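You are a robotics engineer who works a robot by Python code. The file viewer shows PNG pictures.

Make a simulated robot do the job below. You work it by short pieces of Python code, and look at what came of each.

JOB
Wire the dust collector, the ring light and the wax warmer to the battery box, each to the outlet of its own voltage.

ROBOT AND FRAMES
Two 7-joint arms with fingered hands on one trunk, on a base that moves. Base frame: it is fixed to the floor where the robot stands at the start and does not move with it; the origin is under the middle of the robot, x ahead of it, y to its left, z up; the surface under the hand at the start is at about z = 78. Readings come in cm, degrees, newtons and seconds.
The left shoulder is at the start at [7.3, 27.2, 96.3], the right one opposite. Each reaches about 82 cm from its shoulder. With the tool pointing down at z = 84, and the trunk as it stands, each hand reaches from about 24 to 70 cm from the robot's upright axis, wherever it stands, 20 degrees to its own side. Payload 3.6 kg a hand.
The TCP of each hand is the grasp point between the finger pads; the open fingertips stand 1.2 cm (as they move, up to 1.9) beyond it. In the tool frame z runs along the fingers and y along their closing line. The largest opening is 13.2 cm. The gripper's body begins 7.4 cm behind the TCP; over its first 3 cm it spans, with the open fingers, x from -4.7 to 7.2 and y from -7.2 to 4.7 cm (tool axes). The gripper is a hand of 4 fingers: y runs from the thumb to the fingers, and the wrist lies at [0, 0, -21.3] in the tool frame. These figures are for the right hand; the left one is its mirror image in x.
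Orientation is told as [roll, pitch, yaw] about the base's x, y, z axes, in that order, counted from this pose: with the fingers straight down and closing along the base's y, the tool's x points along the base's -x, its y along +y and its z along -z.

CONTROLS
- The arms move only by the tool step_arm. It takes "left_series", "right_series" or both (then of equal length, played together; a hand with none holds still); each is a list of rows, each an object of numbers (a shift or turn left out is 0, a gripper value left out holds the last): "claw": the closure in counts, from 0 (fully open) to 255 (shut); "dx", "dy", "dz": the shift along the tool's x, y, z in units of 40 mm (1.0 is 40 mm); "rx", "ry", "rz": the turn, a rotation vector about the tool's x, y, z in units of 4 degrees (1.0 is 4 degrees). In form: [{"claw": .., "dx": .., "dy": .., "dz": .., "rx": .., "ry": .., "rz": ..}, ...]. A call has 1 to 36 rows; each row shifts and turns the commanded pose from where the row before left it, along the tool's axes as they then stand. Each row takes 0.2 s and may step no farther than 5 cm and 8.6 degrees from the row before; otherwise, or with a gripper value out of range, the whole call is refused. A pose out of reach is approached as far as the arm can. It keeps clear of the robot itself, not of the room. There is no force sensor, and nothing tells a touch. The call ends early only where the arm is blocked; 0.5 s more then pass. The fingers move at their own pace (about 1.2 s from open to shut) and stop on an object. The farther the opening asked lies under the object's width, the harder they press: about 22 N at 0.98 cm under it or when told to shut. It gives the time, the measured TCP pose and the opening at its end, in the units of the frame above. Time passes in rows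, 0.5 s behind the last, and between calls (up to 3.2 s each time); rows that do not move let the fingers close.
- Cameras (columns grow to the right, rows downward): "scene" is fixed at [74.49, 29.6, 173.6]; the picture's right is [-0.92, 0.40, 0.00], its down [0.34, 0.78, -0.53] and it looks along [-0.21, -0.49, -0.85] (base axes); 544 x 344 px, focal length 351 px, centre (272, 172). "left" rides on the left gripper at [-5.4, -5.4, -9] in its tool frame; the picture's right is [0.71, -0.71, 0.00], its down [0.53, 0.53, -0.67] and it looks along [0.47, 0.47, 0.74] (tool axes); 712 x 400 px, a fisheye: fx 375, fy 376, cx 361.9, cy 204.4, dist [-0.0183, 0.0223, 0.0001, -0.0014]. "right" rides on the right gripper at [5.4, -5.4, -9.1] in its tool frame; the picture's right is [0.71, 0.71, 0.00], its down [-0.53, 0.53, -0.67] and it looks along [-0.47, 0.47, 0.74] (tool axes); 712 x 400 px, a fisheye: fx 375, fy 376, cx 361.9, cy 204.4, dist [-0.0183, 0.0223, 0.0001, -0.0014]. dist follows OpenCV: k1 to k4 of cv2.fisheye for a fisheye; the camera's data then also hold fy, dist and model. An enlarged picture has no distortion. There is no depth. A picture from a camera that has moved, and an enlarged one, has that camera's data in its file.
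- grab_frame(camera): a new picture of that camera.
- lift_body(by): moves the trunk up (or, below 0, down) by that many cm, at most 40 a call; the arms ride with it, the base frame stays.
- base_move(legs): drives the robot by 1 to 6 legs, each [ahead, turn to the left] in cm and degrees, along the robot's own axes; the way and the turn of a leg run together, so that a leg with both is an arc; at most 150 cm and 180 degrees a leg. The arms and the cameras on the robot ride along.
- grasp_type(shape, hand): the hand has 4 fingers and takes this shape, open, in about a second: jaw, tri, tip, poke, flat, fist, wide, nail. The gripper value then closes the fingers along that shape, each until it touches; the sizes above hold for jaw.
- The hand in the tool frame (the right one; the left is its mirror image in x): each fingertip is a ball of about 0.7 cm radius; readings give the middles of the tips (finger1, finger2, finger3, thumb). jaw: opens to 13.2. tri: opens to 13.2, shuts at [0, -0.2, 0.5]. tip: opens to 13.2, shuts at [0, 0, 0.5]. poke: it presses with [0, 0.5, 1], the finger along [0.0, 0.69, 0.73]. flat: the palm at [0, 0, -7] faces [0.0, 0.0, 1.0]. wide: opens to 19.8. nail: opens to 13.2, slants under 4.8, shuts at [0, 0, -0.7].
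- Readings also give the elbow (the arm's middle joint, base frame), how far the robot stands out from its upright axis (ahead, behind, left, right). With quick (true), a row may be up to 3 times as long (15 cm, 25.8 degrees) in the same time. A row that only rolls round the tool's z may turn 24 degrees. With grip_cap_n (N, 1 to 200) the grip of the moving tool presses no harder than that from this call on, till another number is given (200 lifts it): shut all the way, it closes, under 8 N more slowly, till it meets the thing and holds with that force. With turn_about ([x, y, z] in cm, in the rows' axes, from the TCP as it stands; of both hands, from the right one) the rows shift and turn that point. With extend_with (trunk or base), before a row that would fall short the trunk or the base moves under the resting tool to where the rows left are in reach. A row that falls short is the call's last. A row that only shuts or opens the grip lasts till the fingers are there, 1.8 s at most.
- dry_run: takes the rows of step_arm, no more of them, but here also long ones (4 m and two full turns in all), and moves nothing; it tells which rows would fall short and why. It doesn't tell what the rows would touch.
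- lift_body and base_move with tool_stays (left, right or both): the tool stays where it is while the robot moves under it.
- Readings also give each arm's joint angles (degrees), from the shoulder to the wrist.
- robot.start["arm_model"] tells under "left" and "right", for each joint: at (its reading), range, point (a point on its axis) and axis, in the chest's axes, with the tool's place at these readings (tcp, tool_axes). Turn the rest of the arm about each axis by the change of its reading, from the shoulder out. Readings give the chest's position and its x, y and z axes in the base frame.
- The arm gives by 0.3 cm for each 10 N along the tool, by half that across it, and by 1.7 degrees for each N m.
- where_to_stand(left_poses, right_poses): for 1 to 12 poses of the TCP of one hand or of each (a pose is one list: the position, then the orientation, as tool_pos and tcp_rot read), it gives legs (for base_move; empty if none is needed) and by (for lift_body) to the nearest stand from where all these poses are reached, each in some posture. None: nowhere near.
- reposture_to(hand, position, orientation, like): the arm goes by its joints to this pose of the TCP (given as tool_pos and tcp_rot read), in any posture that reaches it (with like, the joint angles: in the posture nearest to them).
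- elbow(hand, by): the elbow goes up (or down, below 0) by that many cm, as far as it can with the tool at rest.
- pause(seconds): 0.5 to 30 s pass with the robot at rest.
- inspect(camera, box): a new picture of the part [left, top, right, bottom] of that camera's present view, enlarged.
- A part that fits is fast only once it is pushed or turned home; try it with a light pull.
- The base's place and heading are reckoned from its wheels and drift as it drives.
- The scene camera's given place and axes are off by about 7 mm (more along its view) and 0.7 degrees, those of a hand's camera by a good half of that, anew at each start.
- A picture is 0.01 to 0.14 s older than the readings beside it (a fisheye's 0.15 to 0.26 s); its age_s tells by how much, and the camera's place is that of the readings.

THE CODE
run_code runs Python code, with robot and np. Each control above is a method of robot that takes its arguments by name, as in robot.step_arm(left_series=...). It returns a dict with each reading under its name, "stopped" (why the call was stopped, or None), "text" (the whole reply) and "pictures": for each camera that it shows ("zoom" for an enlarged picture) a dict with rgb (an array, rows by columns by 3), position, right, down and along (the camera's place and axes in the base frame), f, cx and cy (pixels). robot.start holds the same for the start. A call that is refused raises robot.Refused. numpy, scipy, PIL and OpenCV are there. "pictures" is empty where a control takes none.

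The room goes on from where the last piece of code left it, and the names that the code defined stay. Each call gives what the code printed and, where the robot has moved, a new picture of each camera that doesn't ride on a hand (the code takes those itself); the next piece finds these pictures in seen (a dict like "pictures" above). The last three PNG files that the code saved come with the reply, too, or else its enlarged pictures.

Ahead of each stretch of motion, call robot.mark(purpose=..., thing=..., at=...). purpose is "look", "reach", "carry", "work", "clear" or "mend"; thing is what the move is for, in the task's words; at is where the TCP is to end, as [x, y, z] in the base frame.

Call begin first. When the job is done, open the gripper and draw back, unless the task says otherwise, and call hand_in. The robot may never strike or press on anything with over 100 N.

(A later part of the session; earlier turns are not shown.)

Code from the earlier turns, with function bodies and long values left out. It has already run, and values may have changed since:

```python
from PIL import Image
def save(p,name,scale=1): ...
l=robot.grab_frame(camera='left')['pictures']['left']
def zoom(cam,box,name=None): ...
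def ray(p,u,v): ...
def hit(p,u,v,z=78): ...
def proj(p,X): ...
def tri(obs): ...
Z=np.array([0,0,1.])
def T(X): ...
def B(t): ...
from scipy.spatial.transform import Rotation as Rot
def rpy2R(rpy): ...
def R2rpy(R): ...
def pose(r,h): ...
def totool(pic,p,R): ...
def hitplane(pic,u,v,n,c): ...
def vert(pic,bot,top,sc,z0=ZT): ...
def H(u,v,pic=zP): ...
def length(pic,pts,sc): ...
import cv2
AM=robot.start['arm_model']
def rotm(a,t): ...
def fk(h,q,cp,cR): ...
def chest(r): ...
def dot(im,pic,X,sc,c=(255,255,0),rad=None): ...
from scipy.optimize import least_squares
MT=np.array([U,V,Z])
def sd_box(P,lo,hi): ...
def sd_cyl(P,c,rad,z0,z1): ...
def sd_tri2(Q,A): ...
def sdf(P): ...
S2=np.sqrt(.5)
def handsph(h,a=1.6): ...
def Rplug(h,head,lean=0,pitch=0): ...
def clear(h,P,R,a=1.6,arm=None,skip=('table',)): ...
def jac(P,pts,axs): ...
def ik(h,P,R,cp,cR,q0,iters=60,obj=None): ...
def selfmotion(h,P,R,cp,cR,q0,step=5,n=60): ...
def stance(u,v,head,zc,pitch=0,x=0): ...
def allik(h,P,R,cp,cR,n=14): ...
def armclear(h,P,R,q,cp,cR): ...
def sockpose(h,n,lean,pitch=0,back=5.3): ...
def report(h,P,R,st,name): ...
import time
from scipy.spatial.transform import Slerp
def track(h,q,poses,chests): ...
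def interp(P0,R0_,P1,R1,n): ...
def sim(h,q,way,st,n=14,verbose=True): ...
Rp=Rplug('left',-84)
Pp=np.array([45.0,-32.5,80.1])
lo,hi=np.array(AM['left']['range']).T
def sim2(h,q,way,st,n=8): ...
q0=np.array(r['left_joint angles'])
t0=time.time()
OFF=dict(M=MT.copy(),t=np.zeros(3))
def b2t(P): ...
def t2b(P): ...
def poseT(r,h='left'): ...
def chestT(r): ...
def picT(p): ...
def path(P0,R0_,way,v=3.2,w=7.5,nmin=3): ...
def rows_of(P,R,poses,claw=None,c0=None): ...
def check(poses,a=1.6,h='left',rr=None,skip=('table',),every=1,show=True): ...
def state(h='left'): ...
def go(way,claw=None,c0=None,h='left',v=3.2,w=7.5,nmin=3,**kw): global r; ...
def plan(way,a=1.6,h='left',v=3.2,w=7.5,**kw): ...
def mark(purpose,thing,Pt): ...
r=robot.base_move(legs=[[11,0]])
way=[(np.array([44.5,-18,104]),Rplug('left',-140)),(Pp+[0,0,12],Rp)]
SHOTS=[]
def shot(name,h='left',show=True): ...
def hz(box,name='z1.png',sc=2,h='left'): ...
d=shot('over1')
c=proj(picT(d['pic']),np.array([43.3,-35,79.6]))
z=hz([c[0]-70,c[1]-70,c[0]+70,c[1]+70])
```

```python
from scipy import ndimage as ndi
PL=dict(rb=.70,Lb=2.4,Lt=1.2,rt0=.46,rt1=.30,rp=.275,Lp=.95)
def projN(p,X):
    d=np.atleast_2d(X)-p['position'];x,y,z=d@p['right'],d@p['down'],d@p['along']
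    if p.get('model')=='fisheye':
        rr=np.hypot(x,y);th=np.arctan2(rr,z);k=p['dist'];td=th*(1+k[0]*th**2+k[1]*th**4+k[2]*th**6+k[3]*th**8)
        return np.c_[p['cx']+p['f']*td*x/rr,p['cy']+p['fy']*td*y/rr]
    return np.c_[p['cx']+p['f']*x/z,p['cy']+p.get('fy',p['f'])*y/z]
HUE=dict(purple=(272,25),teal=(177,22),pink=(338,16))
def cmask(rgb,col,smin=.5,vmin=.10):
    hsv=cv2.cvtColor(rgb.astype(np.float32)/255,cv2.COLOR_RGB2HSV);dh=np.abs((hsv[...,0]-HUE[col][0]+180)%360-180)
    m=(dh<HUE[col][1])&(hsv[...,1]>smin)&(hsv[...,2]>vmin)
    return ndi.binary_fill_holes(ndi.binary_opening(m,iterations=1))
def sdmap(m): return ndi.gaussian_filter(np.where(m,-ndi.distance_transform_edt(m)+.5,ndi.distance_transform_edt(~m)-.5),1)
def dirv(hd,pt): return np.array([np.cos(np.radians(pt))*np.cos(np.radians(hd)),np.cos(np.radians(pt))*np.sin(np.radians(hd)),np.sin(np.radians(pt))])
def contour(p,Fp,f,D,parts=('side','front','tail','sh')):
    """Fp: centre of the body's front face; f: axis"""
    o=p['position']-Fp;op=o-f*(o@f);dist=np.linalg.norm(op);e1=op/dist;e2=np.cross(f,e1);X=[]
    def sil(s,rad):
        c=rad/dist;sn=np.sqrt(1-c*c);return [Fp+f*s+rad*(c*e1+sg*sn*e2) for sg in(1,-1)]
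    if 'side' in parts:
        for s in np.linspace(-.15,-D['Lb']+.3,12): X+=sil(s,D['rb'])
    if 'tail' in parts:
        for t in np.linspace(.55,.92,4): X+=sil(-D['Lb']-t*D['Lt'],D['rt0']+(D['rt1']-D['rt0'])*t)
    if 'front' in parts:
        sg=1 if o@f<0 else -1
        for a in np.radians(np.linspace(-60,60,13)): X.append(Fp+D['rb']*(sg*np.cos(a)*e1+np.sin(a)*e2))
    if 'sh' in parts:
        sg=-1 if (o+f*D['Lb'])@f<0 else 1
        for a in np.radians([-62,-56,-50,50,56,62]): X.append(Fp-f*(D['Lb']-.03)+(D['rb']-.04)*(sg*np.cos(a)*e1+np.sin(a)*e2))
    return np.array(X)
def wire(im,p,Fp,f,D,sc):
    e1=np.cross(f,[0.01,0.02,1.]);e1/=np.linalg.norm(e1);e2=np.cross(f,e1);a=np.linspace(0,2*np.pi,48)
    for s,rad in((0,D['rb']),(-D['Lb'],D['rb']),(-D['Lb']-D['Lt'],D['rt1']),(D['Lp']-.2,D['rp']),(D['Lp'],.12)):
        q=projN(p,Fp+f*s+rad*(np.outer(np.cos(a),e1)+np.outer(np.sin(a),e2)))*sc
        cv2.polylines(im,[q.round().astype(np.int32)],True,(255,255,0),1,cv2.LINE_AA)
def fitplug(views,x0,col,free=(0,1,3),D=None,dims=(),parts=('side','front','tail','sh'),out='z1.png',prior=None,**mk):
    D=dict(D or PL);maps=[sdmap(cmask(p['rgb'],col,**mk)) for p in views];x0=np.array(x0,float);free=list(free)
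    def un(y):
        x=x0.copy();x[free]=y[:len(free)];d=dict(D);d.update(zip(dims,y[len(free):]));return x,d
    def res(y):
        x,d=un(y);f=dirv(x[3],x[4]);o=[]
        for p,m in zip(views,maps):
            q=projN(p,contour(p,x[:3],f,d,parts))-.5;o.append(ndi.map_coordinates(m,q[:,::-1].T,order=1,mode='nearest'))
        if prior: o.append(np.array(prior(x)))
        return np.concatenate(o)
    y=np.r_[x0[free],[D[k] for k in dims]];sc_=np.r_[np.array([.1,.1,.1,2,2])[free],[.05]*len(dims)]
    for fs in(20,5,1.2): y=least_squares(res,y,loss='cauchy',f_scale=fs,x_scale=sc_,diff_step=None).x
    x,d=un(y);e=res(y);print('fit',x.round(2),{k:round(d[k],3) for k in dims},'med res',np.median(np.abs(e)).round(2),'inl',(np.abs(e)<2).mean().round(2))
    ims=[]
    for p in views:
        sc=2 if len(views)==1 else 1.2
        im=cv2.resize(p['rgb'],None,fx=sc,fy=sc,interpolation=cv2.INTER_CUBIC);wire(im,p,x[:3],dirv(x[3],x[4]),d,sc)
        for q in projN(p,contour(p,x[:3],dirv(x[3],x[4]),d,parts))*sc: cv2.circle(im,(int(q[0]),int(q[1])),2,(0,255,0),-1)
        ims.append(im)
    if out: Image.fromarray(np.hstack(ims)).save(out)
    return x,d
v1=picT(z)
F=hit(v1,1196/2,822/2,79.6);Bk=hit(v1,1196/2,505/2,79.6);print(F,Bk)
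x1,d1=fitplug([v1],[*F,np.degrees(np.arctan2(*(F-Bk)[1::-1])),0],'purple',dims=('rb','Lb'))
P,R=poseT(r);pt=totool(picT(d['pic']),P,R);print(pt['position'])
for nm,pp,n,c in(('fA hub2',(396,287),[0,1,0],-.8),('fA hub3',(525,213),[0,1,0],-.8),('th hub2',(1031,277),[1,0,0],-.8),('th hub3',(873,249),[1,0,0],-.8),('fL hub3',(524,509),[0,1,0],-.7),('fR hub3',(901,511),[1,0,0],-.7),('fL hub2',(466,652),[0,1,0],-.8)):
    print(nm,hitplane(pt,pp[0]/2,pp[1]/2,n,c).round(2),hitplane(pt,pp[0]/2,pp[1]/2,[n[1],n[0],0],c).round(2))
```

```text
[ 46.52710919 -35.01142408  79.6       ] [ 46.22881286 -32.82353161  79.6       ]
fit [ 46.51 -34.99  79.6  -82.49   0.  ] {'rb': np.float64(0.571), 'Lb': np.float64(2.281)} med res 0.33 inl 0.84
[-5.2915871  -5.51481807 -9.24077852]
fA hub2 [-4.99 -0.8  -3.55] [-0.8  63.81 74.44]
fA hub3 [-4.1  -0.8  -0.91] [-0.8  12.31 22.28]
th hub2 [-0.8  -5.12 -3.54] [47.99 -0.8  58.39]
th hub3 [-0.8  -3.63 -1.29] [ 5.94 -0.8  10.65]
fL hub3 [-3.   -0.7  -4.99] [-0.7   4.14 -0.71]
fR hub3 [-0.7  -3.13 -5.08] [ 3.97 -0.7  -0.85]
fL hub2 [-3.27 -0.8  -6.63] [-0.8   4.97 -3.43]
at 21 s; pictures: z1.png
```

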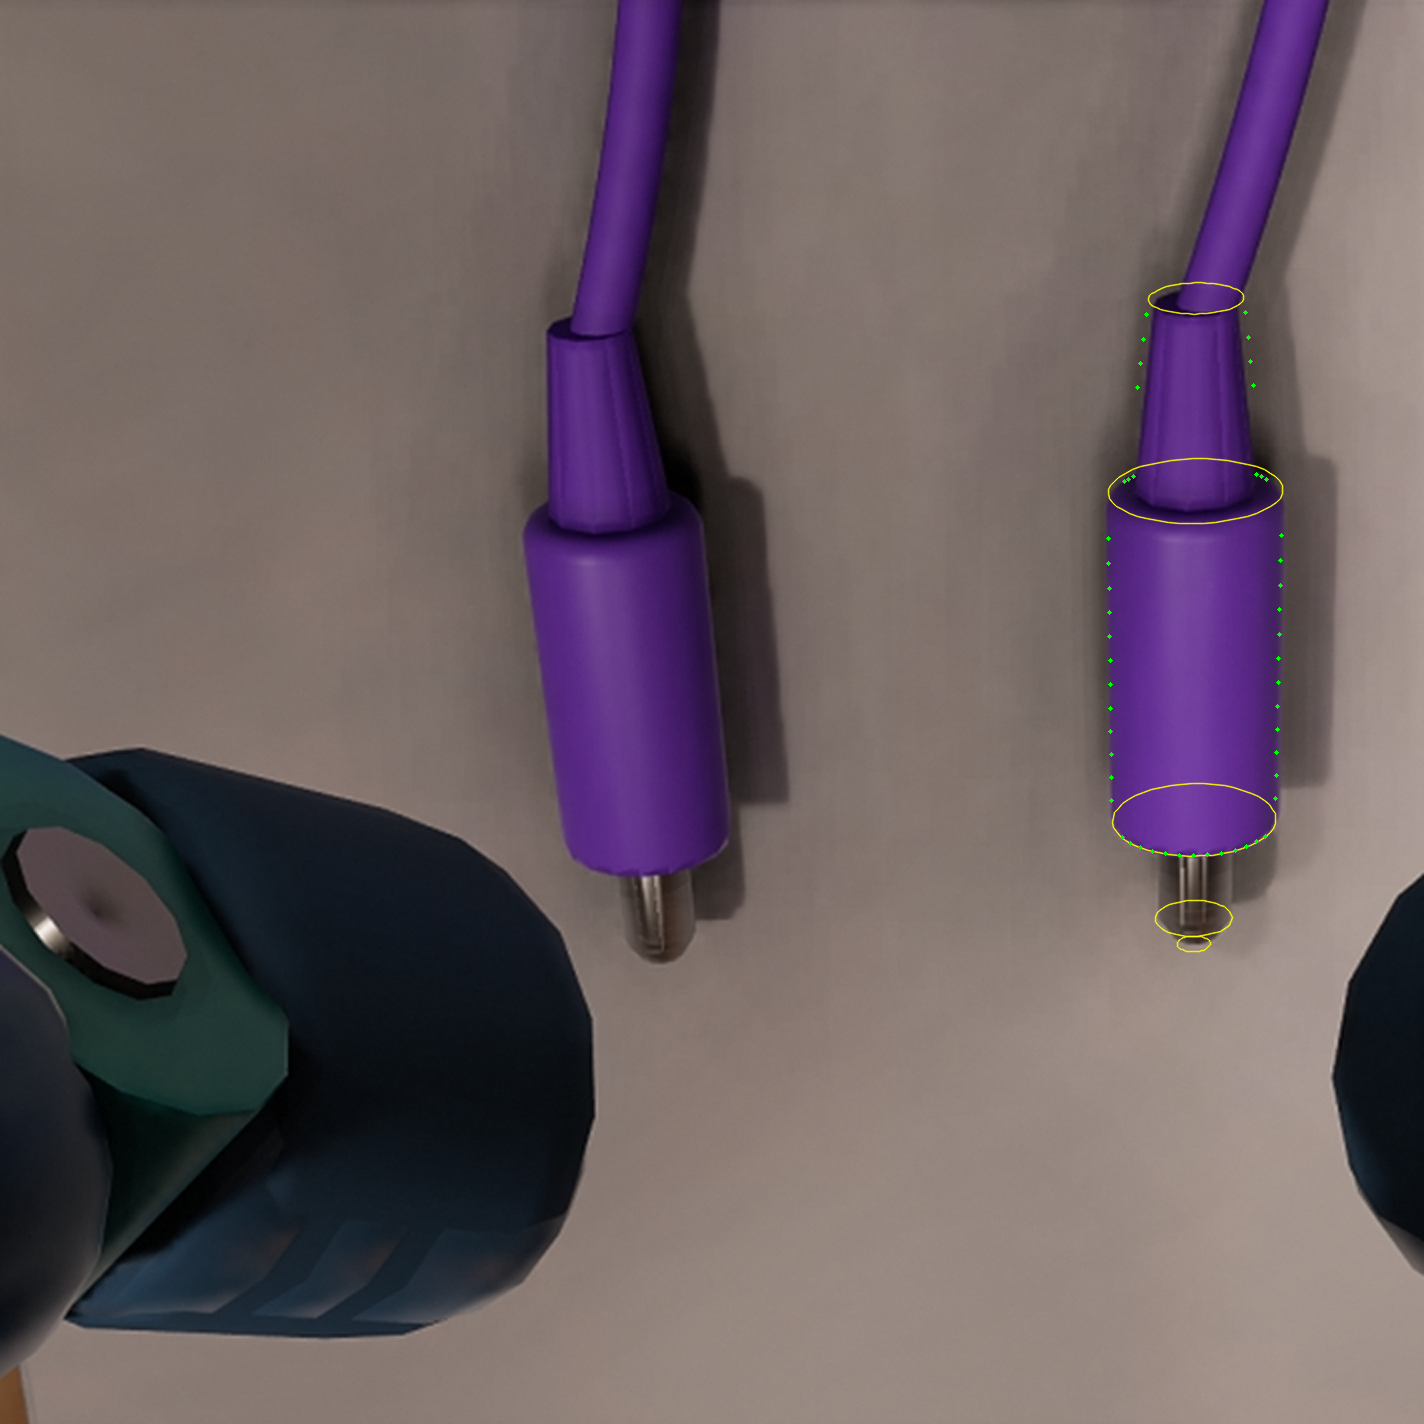

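```python
zt1=hz([240,75,480,275],'z1.png',2)
print({k:v for k,v in zt1.items() if k!='rgb'})
print(r['left_tool_pos'],r['left_tcp_rot'],r['left_fingertips'])
pp=d['pic'];Rc=np.c_[pp['right'],pp['down'],pp['along']]
st=chest(r);print(fk('left',r['left_joint angles'],*st)[0], pp['position']-pose(r,'left')[1]@np.array([-5.4,-5.4,-9]))
print(pose(r,'left')[1].T@Rc)
p0=SHOTS[0];print(p0['R'].T@(p0['pic']['position']-p0['P']), p0['R'].T@np.c_[p0['pic']['right'],p0['pic']['down'],p0['pic']['along']])
```

```text
{'position': array([ 34.9 , -36.85, 101.48]), 'right': array([ 9.797e-01, -2.005e-01, -2.000e-04]), 'down': array([-0.1492, -0.7301,  0.6669]), 'along': array([-0.1339, -0.6534, -0.7451]), 'f': 1026.2, 'cx': 362.0, 'cy': 446.2, 'age_s': 0.182}
[33.2, -44.29, 92.23] [0.0, -0.1, 123.4] [[-2.73, -0.09, 0.5], [0.03, 2.66, 0.56], [2.74, 0.02, 0.49], [-0.04, -2.8, 0.54]]
[ 33.26485273 -44.17770432  92.36649957] [ 33.35576608 -44.31765384  92.47058893]
[[ 0.70669225  0.52622594  0.47307995]
 [-0.70752906  0.52646529  0.47147024]
 [-0.00103341 -0.66781945  0.74427545]]
[-5.34460181 -5.41721962 -9.02114533] [[ 7.08573148e-01  5.24274567e-01  4.72076106e-01]
 [-7.05601146e-01  5.26812367e-01  4.73999849e-01]
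 [-2.36993804e-04 -6.69042994e-01  7.43249960e-01]]
at 21 s; pictures: z1.png
```

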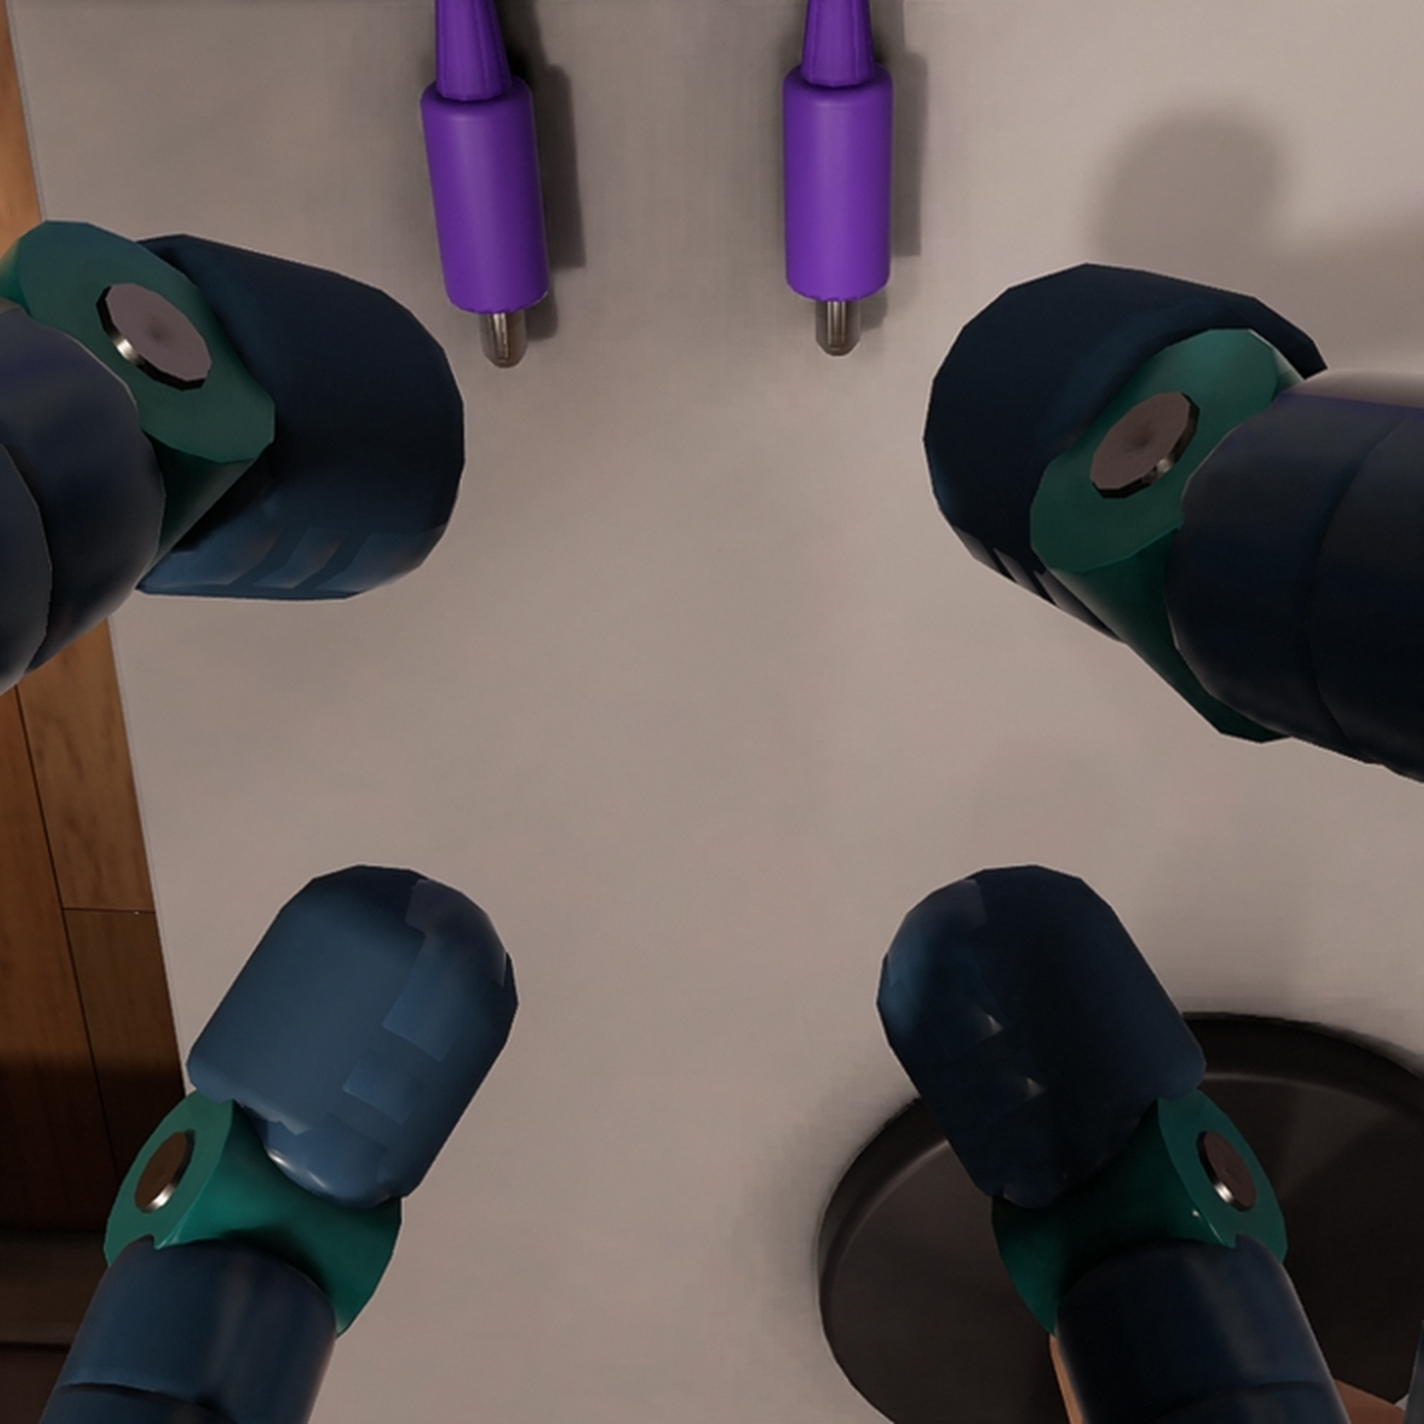

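```python
RC0=np.array([[S2,-S2,0],[0,0,0],[.4722,.4722,.7443]]);RC0[2]/=np.linalg.norm(RC0[2]);RC0[1]=np.cross(RC0[2],RC0[0]);RC0=RC0.T;print(RC0.round(3))
PC0=np.array([-5.4,-5.4,-9.0])
def camray(pic,u,v):
    q=dict(pic);q['right'],q['down'],q['along']=np.eye(3);return ray(q,u,v)
def relrot(zp,base): # rotation of an enlarged picture relative to its camera
    return np.c_[base['right'],base['down'],base['along']].T@np.c_[zp['right'],zp['down'],zp['along']]
arcs=[([(405,305),(445,345),(463,405),(465,455),(450,520),(420,567)],0),([(315,878),(362,865),(408,867),(455,885),(492,918),(512,960),(519,1002)],1),([(1070,872),(1030,865),(985,867),(935,885),(903,915),(882,960),(877,1000)],2),([(1090,264),(1015,285),(965,325),(933,380),(924,438),(933,495),(955,535)],3)]
obsT=[(camray(zt1,u/2,v/2),np.array(d['tips'][i]),1) for a_,i in arcs for u,v in a_]
arcs0=[([(290,25),(320,11),(350,11),(378,28),(389,55),(385,85)],0),([(440,535),(455,518),(480,512),(500,517),(513,535)],1),([(916,540),(925,520),(945,512),(970,514),(988,532)],2),([(1040,80),(1036,50),(1048,22),(1075,8),(1105,9),(1135,28)],3)]
obsT+=[(camray(l,u/2,v/2),np.array(robot.start['left_fingertips'][i]),.6) for a_,i in arcs0 for u,v in a_]
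def resT(y):
    Rc=RC0@Rot.from_rotvec(np.radians(y[3:6])).as_matrix();o=PC0+y[:3]
    e=[w_*(np.linalg.norm(np.cross(c-o,Rc@dv))-y[6])/.03 for dv,c,w_ in obsT]
    return np.r_[e,y[:3]/.3,y[3:6]/.3]
s_=least_squares(resT,np.r_[np.zeros(6),.8]);print(s_.x.round(2),(s_.fun[:-6]*.03).round(2));print(np.sqrt(np.diag(np.linalg.inv(s_.jac.T@s_.jac))).round(2))
CAM=dict(p=PC0+s_.x[:3],R=RC0@Rot.from_rotvec(np.radians(s_.x[3:6])).as_matrix())
print(np.abs(relrot(zt1,d['pic'])-np.eye(3)).max(),np.abs(relrot(z,d['pic'])-np.eye(3)).max())
```

```text
[[ 0.707  0.526  0.472]
 [-0.707  0.526  0.472]
 [ 0.    -0.668  0.744]]
[ 0.28  0.14  0.08 -0.16  0.4   0.32  0.76] [ 0.03  0.02 -0.03 -0.04 -0.01  0.04  0.08 -0.01 -0.08 -0.11 -0.11 -0.08
 -0.01  0.1   0.03 -0.01 -0.03 -0.04 -0.03 -0.01  0.06  0.01 -0.02 -0.03
 -0.03 -0.01  0.01  0.03 -0.    0.    0.03  0.04  0.06  0.01 -0.02 -0.
  0.07  0.09  0.05  0.06  0.01  0.02  0.03  0.03  0.01  0.   -0.02 -0.02
  0.  ]
[0.04 0.04 0.04 0.19 0.19 0.13 0.01]
0.0001180299999999641 0.0001180299999999641
at 21 s; pictures: none, as the robot has not moved
```

```python
def meas(d=None):
    """pose of the left TCP in the table frame: mean of the reading, the joints and (if given) the picture"""
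    P,R=pose(r,'left');Pf,Rf,_,_=fk('left',r['left_joint angles'],*chest(r));Ps=[P,Pf];Rs=[R,Rf]
    if d is not None:
        pp=d['pic'];Rc=np.c_[pp['right'],pp['down'],pp['along']]@RC0.T;Rs.append(Rc);Ps.append(pp['position']-Rc@PC0)
    return b2t(np.mean(Ps,0)),OFF['M']@Rot.from_matrix(np.array(Rs)).mean().as_matrix(),[b2t(x) for x in Ps]
CMD=list(meas(d)[:2])
def withpose(pic,P,R):
    q=dict(pic);Rc=R@CAM['R'];q['position']=P+R@CAM['p'];q['right'],q['down'],q['along']=Rc.T;return q
FL=np.array([S2,S2,0])
def go(way,claw=None,c0=None,h='left',v=3.2,w=7.5,nmin=3,extra=0,**kw):
    global r
    P,R=CMD;ps=path(P,R,way,v,w,nmin);ps+=[ps[-1]]*extra;rows=rows_of(P,R,ps,claw,c0)
    for i in range(0,len(rows),36):
        r=robot.step_arm(left_series=rows[i:i+36],**kw)
        if r['stopped']: print(r['text']);CMD[:]=meas()[:2];break
    else: CMD[:]=ps[-1]
    state(h)
    Pm,Rm,Ps=meas();print('  cmd',CMD[0].round(2),'read-cmd',[(x-CMD[0]).round(2).tolist() for x in Ps],'rot',np.degrees(Rot.from_matrix(Rm@CMD[1].T).as_rotvec()).round(2))
def plan(way,a=1.6,v=3.2,w=7.5,**kw): return check(path(*CMD,way,v,w),a,'left',**kw)
def shot(name,show=True):
    p=robot.grab_frame(camera='left')['pictures']['left']
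    d=dict(name=name,pic=p,cmd=(CMD[0].copy(),CMD[1].copy()),base=list(r['robot x, y, heading']),tips=r['left_fingertips'],zooms=[])
    d['meas']=meas(d);d['v']=withpose(p,*CMD);SHOTS.append(d)
    print('  cam-cmd',(d['meas'][2][2]-CMD[0]).round(2))
    if show: save(p,'l.png',2)
    return d
def look(X,half=60,name='z1.png',sc=2):
    c=proj(SHOTS[-1]['v'],np.array(X,float));c=np.clip(c,[half,half],[712-half,400-half])
    z=zoom('left',[int(round(x)) for x in(c[0]-half,c[1]-half,c[0]+half,c[1]+half)]);z=withpose(z,*CMD);SHOTS[-1]['zooms'].append(z)
    if name: save(z,name,sc)
    return z
v1=withpose(z,*CMD);d['v']=withpose(d['pic'],*CMD)
PL.update(rb=.6,Lb=2.4,Lt=1.26,rt0=.40,rt1=.27,rp=.26,Lp=.95)
F=hit(v1,1196/2,822/2,78.6)
x1,_=fitplug([v1],[*F,-82.5,0],'purple',free=(0,1,2,3),out=None)
FG=4.1
def grasppose(x,zt,lean=0,pitch=0,dz=0):
    R=Rplug('left',x[3],lean,pitch);f=dirv(x[3],0);C=np.array([x[0],x[1],zt+.7+dz])-f*(FG-1.03) # between the front tips
    return C-R@(FL*1.03+[0,0,.5]),R
Pg,Rg=grasppose(x1,x1[2]-.6);print(Pg)
go([(Pg+Z*4,Rg)],v=2.5)
d=shot('over2');v2=look(x1[:3]-dirv(x1[3],0)*1.5,70,None)
x2,d2=fitplug([v1,v2],x1,'purple',free=(0,1,2,3,4),dims=('rb','Lb','rt0','rt1'))
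```

```text
fit [ 46.86 -35.81  78.32 -82.38   0.  ] {} med res 0.23 inl 1.0
[ 46.31833926 -31.74422332  78.92008189]
t 22.2 stopped None P [ 46.38 -31.72  82.83] head -82.4 nose-up -0.2 up [-0.001 -0.004  1.   ] w 4.02 q [112.6, 6.3, -129.5, 75.2, -43.8, 42.2, 152.7] elbow [ 47.9 -10.9 124.1]
  cmd [ 46.32 -31.74  82.92] read-cmd [[0.07, 0.02, -0.09], [-0.05, 0.03, -0.03]] rot [ 0.14 -0.08  0.01]
  cam-cmd [ 0.05 -0.14  0.02]
fit [ 46.86 -35.77  78.38 -82.32  -1.13] {'rb': np.float64(0.598), 'Lb': np.float64(2.397), 'rt0': np.float64(0.411), 'rt1': np.float64(0.272)} med res 0.26 inl 1.0
at 22 s; pictures: scene, l.png, z1.png
```

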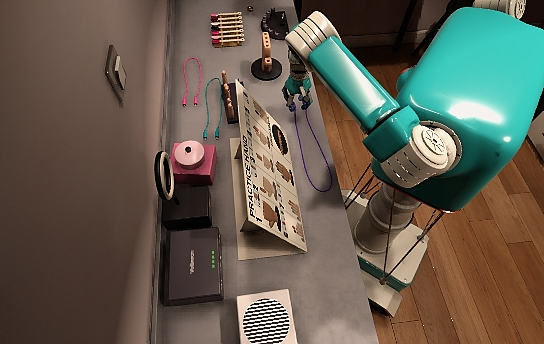

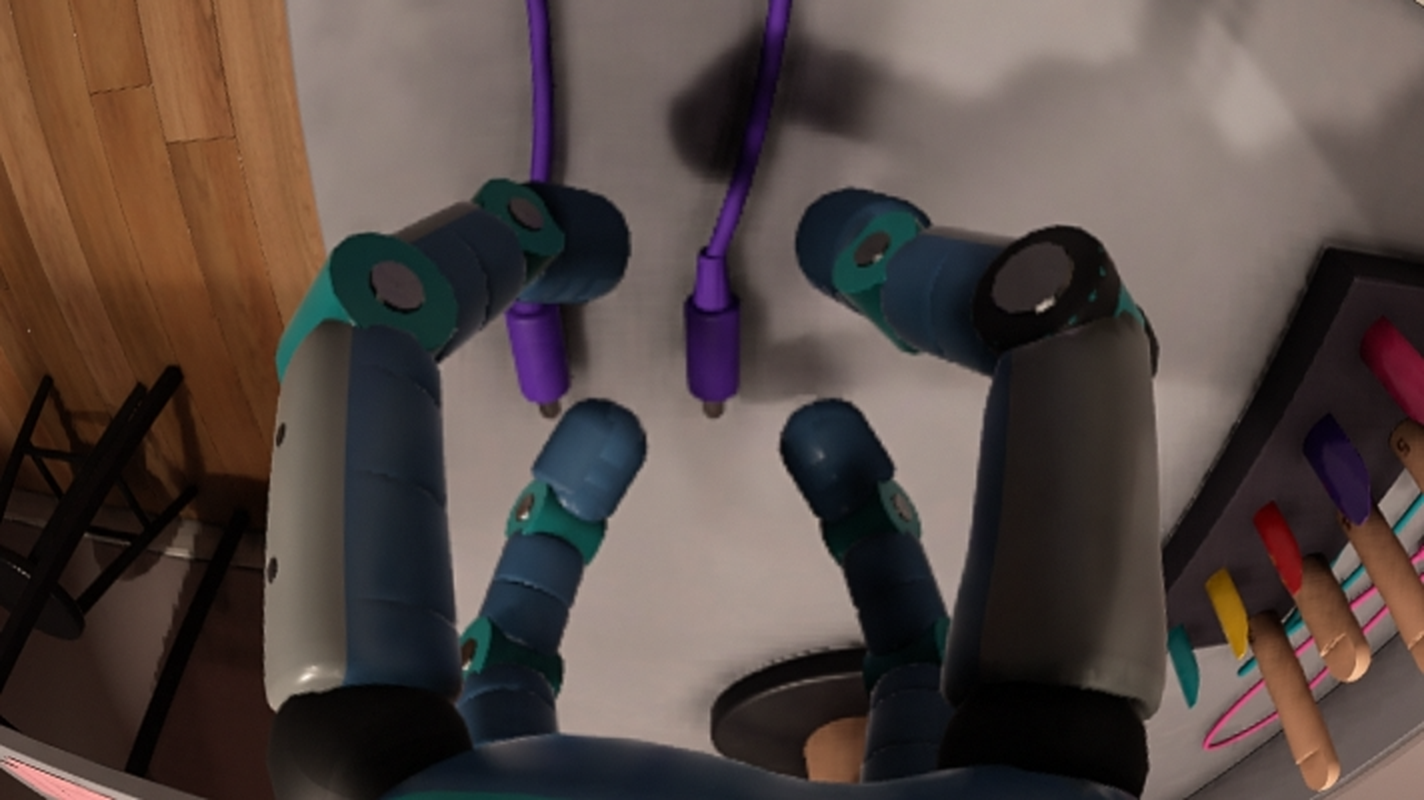

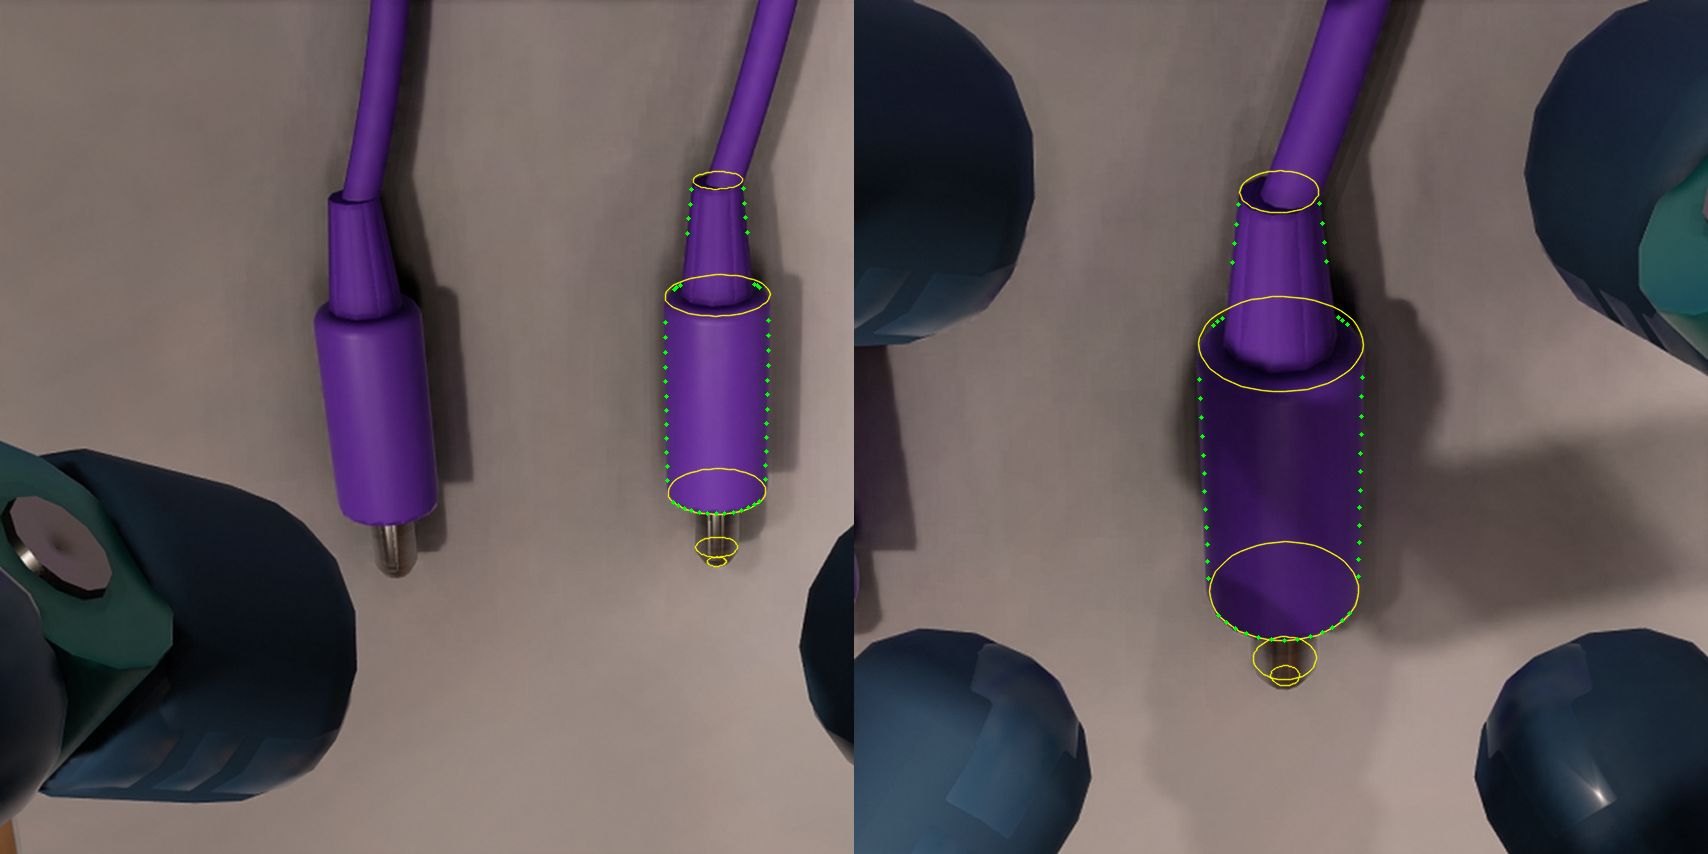

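```python
PL.update(rt0=.41,rt1=.272)
ZT=77.8
Pg,Rg=grasppose(x2,ZT,dz=0.03);print(Pg)
go([(Pg,Rg)],v=1.5,claw=186,c0=176)
r=robot.step_arm(left_series=[dict(claw=c) for c in(196,206,214)]);state();print(r['left_fingertips'])
d=shot('down');v3=look(x2[:3]-dirv(x2[3],0)*2.6,90,None)
x3,_=fitplug([v3],x2,'purple',free=(0,1,2,3),parts=('side','front'))
```

```text
[ 46.30760491 -31.70820456  79.03      ]
t 23.5 stopped None P [ 46.54 -31.76  79.25] head -82.2 nose-up -0.1 up [-0.006 -0.002  1.   ] w 3.59 q [108.2, 3.5, -131.6, 71.5, -44.8, 40.3, 152.6] elbow [ 47.8 -11.3 120.9]
  cmd [ 46.31 -31.71  79.03] read-cmd [[0.23, -0.05, 0.22], [0.19, 0.15, 0.36]] rot [ 0.08 -0.33  0.1 ]
t 25.1 stopped None P [ 46.49 -31.71  78.92] head -82.2 nose-up -0.1 up [-0.005 -0.003  1.   ] w 2.09 q [108.0, 3.3, -131.7, 71.4, -44.9, 40.1, 152.7] elbow [ 47.7 -11.5 121.1]
[[-0.94, 0.04, 0.03], [-0.01, 1.23, 0.33], [1.02, -0.04, 0.16], [0.03, -1.18, 0.19]]
  cam-cmd [ 0.12 -0.01 -0.03]
fit [ 47.45 -36.44  77.89 -72.94  -1.13] {} med res 0.37 inl 0.84
at 25 s; pictures: scene, l.png, z1.png
```

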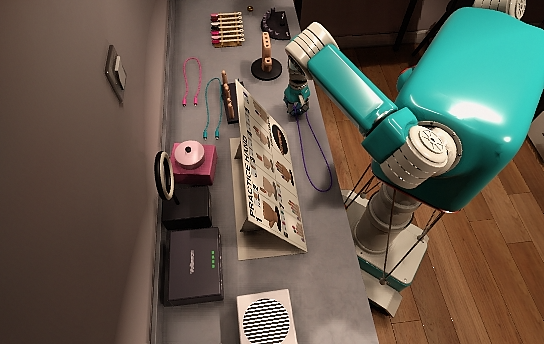

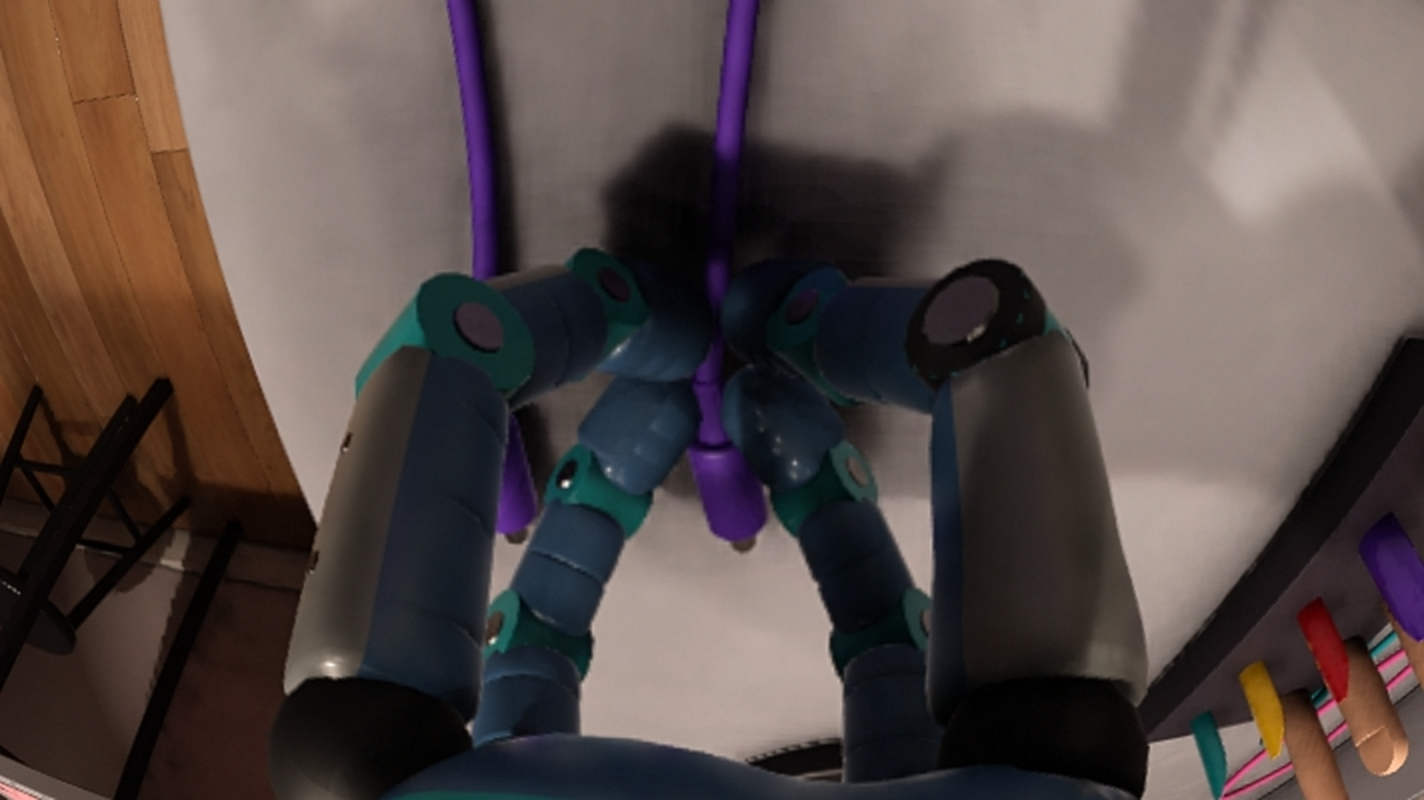

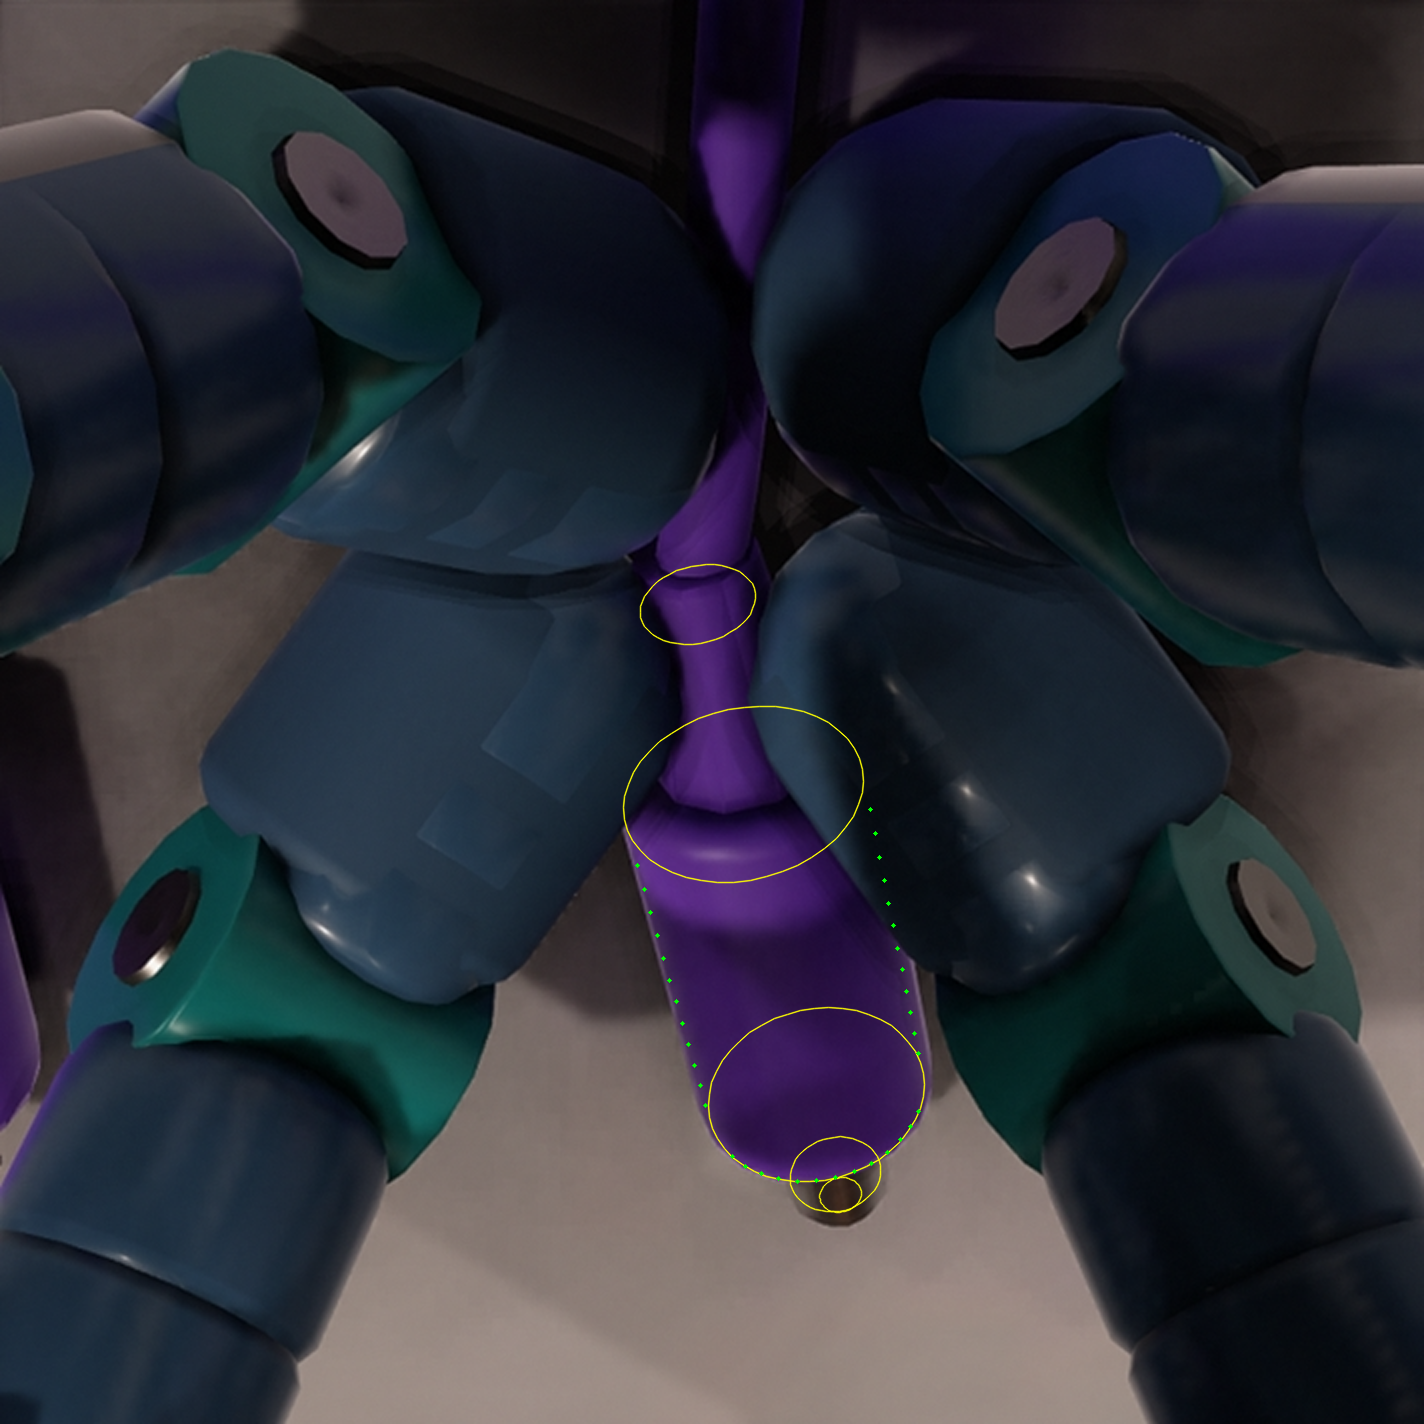

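```python
def bright(p,g=.6): return (255*(p['rgb']/255.)**g).astype(np.uint8)
vv=look(x2[:3]-dirv(x2[3],0)*2.0,62,None)
Image.fromarray(cv2.resize(bright(vv),None,fx=2,fy=2,interpolation=cv2.INTER_CUBIC)).save('z1.png')
im=cv2.resize(bright(v2),None,fx=2,fy=2,interpolation=cv2.INTER_CUBIC)[800:1300,450:1000]
im2=cv2.resize(bright(v1),None,fx=4,fy=4,interpolation=cv2.INTER_CUBIC)[1500:2000,2100:2650]
Image.fromarray(np.hstack([im,im2])).save('z2.png')
save(zoom('scene',[270,75,330,135]),'z3.png',2)
print(r['text'])
```

```text
clock: 25.1
left_tool_pos: [35.03, -44.04, 78.92]
left_tcp_rot: [-0.3, 0.1, 125.6]
left_grip_width: 2.09
left_shape: jaw
left_fingertips: [[-0.94, 0.04, 0.03], [-0.01, 1.23, 0.33], [1.02, -0.04, 0.16], [0.03, -1.18, 0.19]]
left_joint angles: [108.0, 3.3, -131.7, 71.4, -44.9, 40.1, 152.7]
left_elbow: [42.14, -25.09, 121.13]
right_tool_pos: [-8.04, -67.22, 130.91]
right_tcp_rot: [0.1, 0.1, -55.4]
right_grip_width: 13.17
right_shape: nail
right_fingertips: [[9.63, 0.02, -0.89], [0.01, 7.24, 0.43], [-9.64, -0.03, -0.93], [-0.02, -7.23, 0.47]]
right_joint angles: [149.0, 80.1, -127.0, 64.4, -56.6, 114.4, 94.8]
right_elbow: [-22.27, -46.13, 138.85]
left joints allow a turn about the tool's z of: [330.0, 0.0]
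trunk travel left (down, up): [-42.9, 24.6]
robot x, y, heading: [10.0, -6.56, -55.4]
stands out: [50.4, 26.0, 35.5, 57.2]
chest position: [10.22, -7.13, 115.18]
chest axes: [[0.5679, -0.8226, -0.0276], [0.8229, 0.5681, 0.0], [0.0157, -0.0227, 0.9996]]
at 25 s; pictures: z1.png, z2.png, z3.png
```

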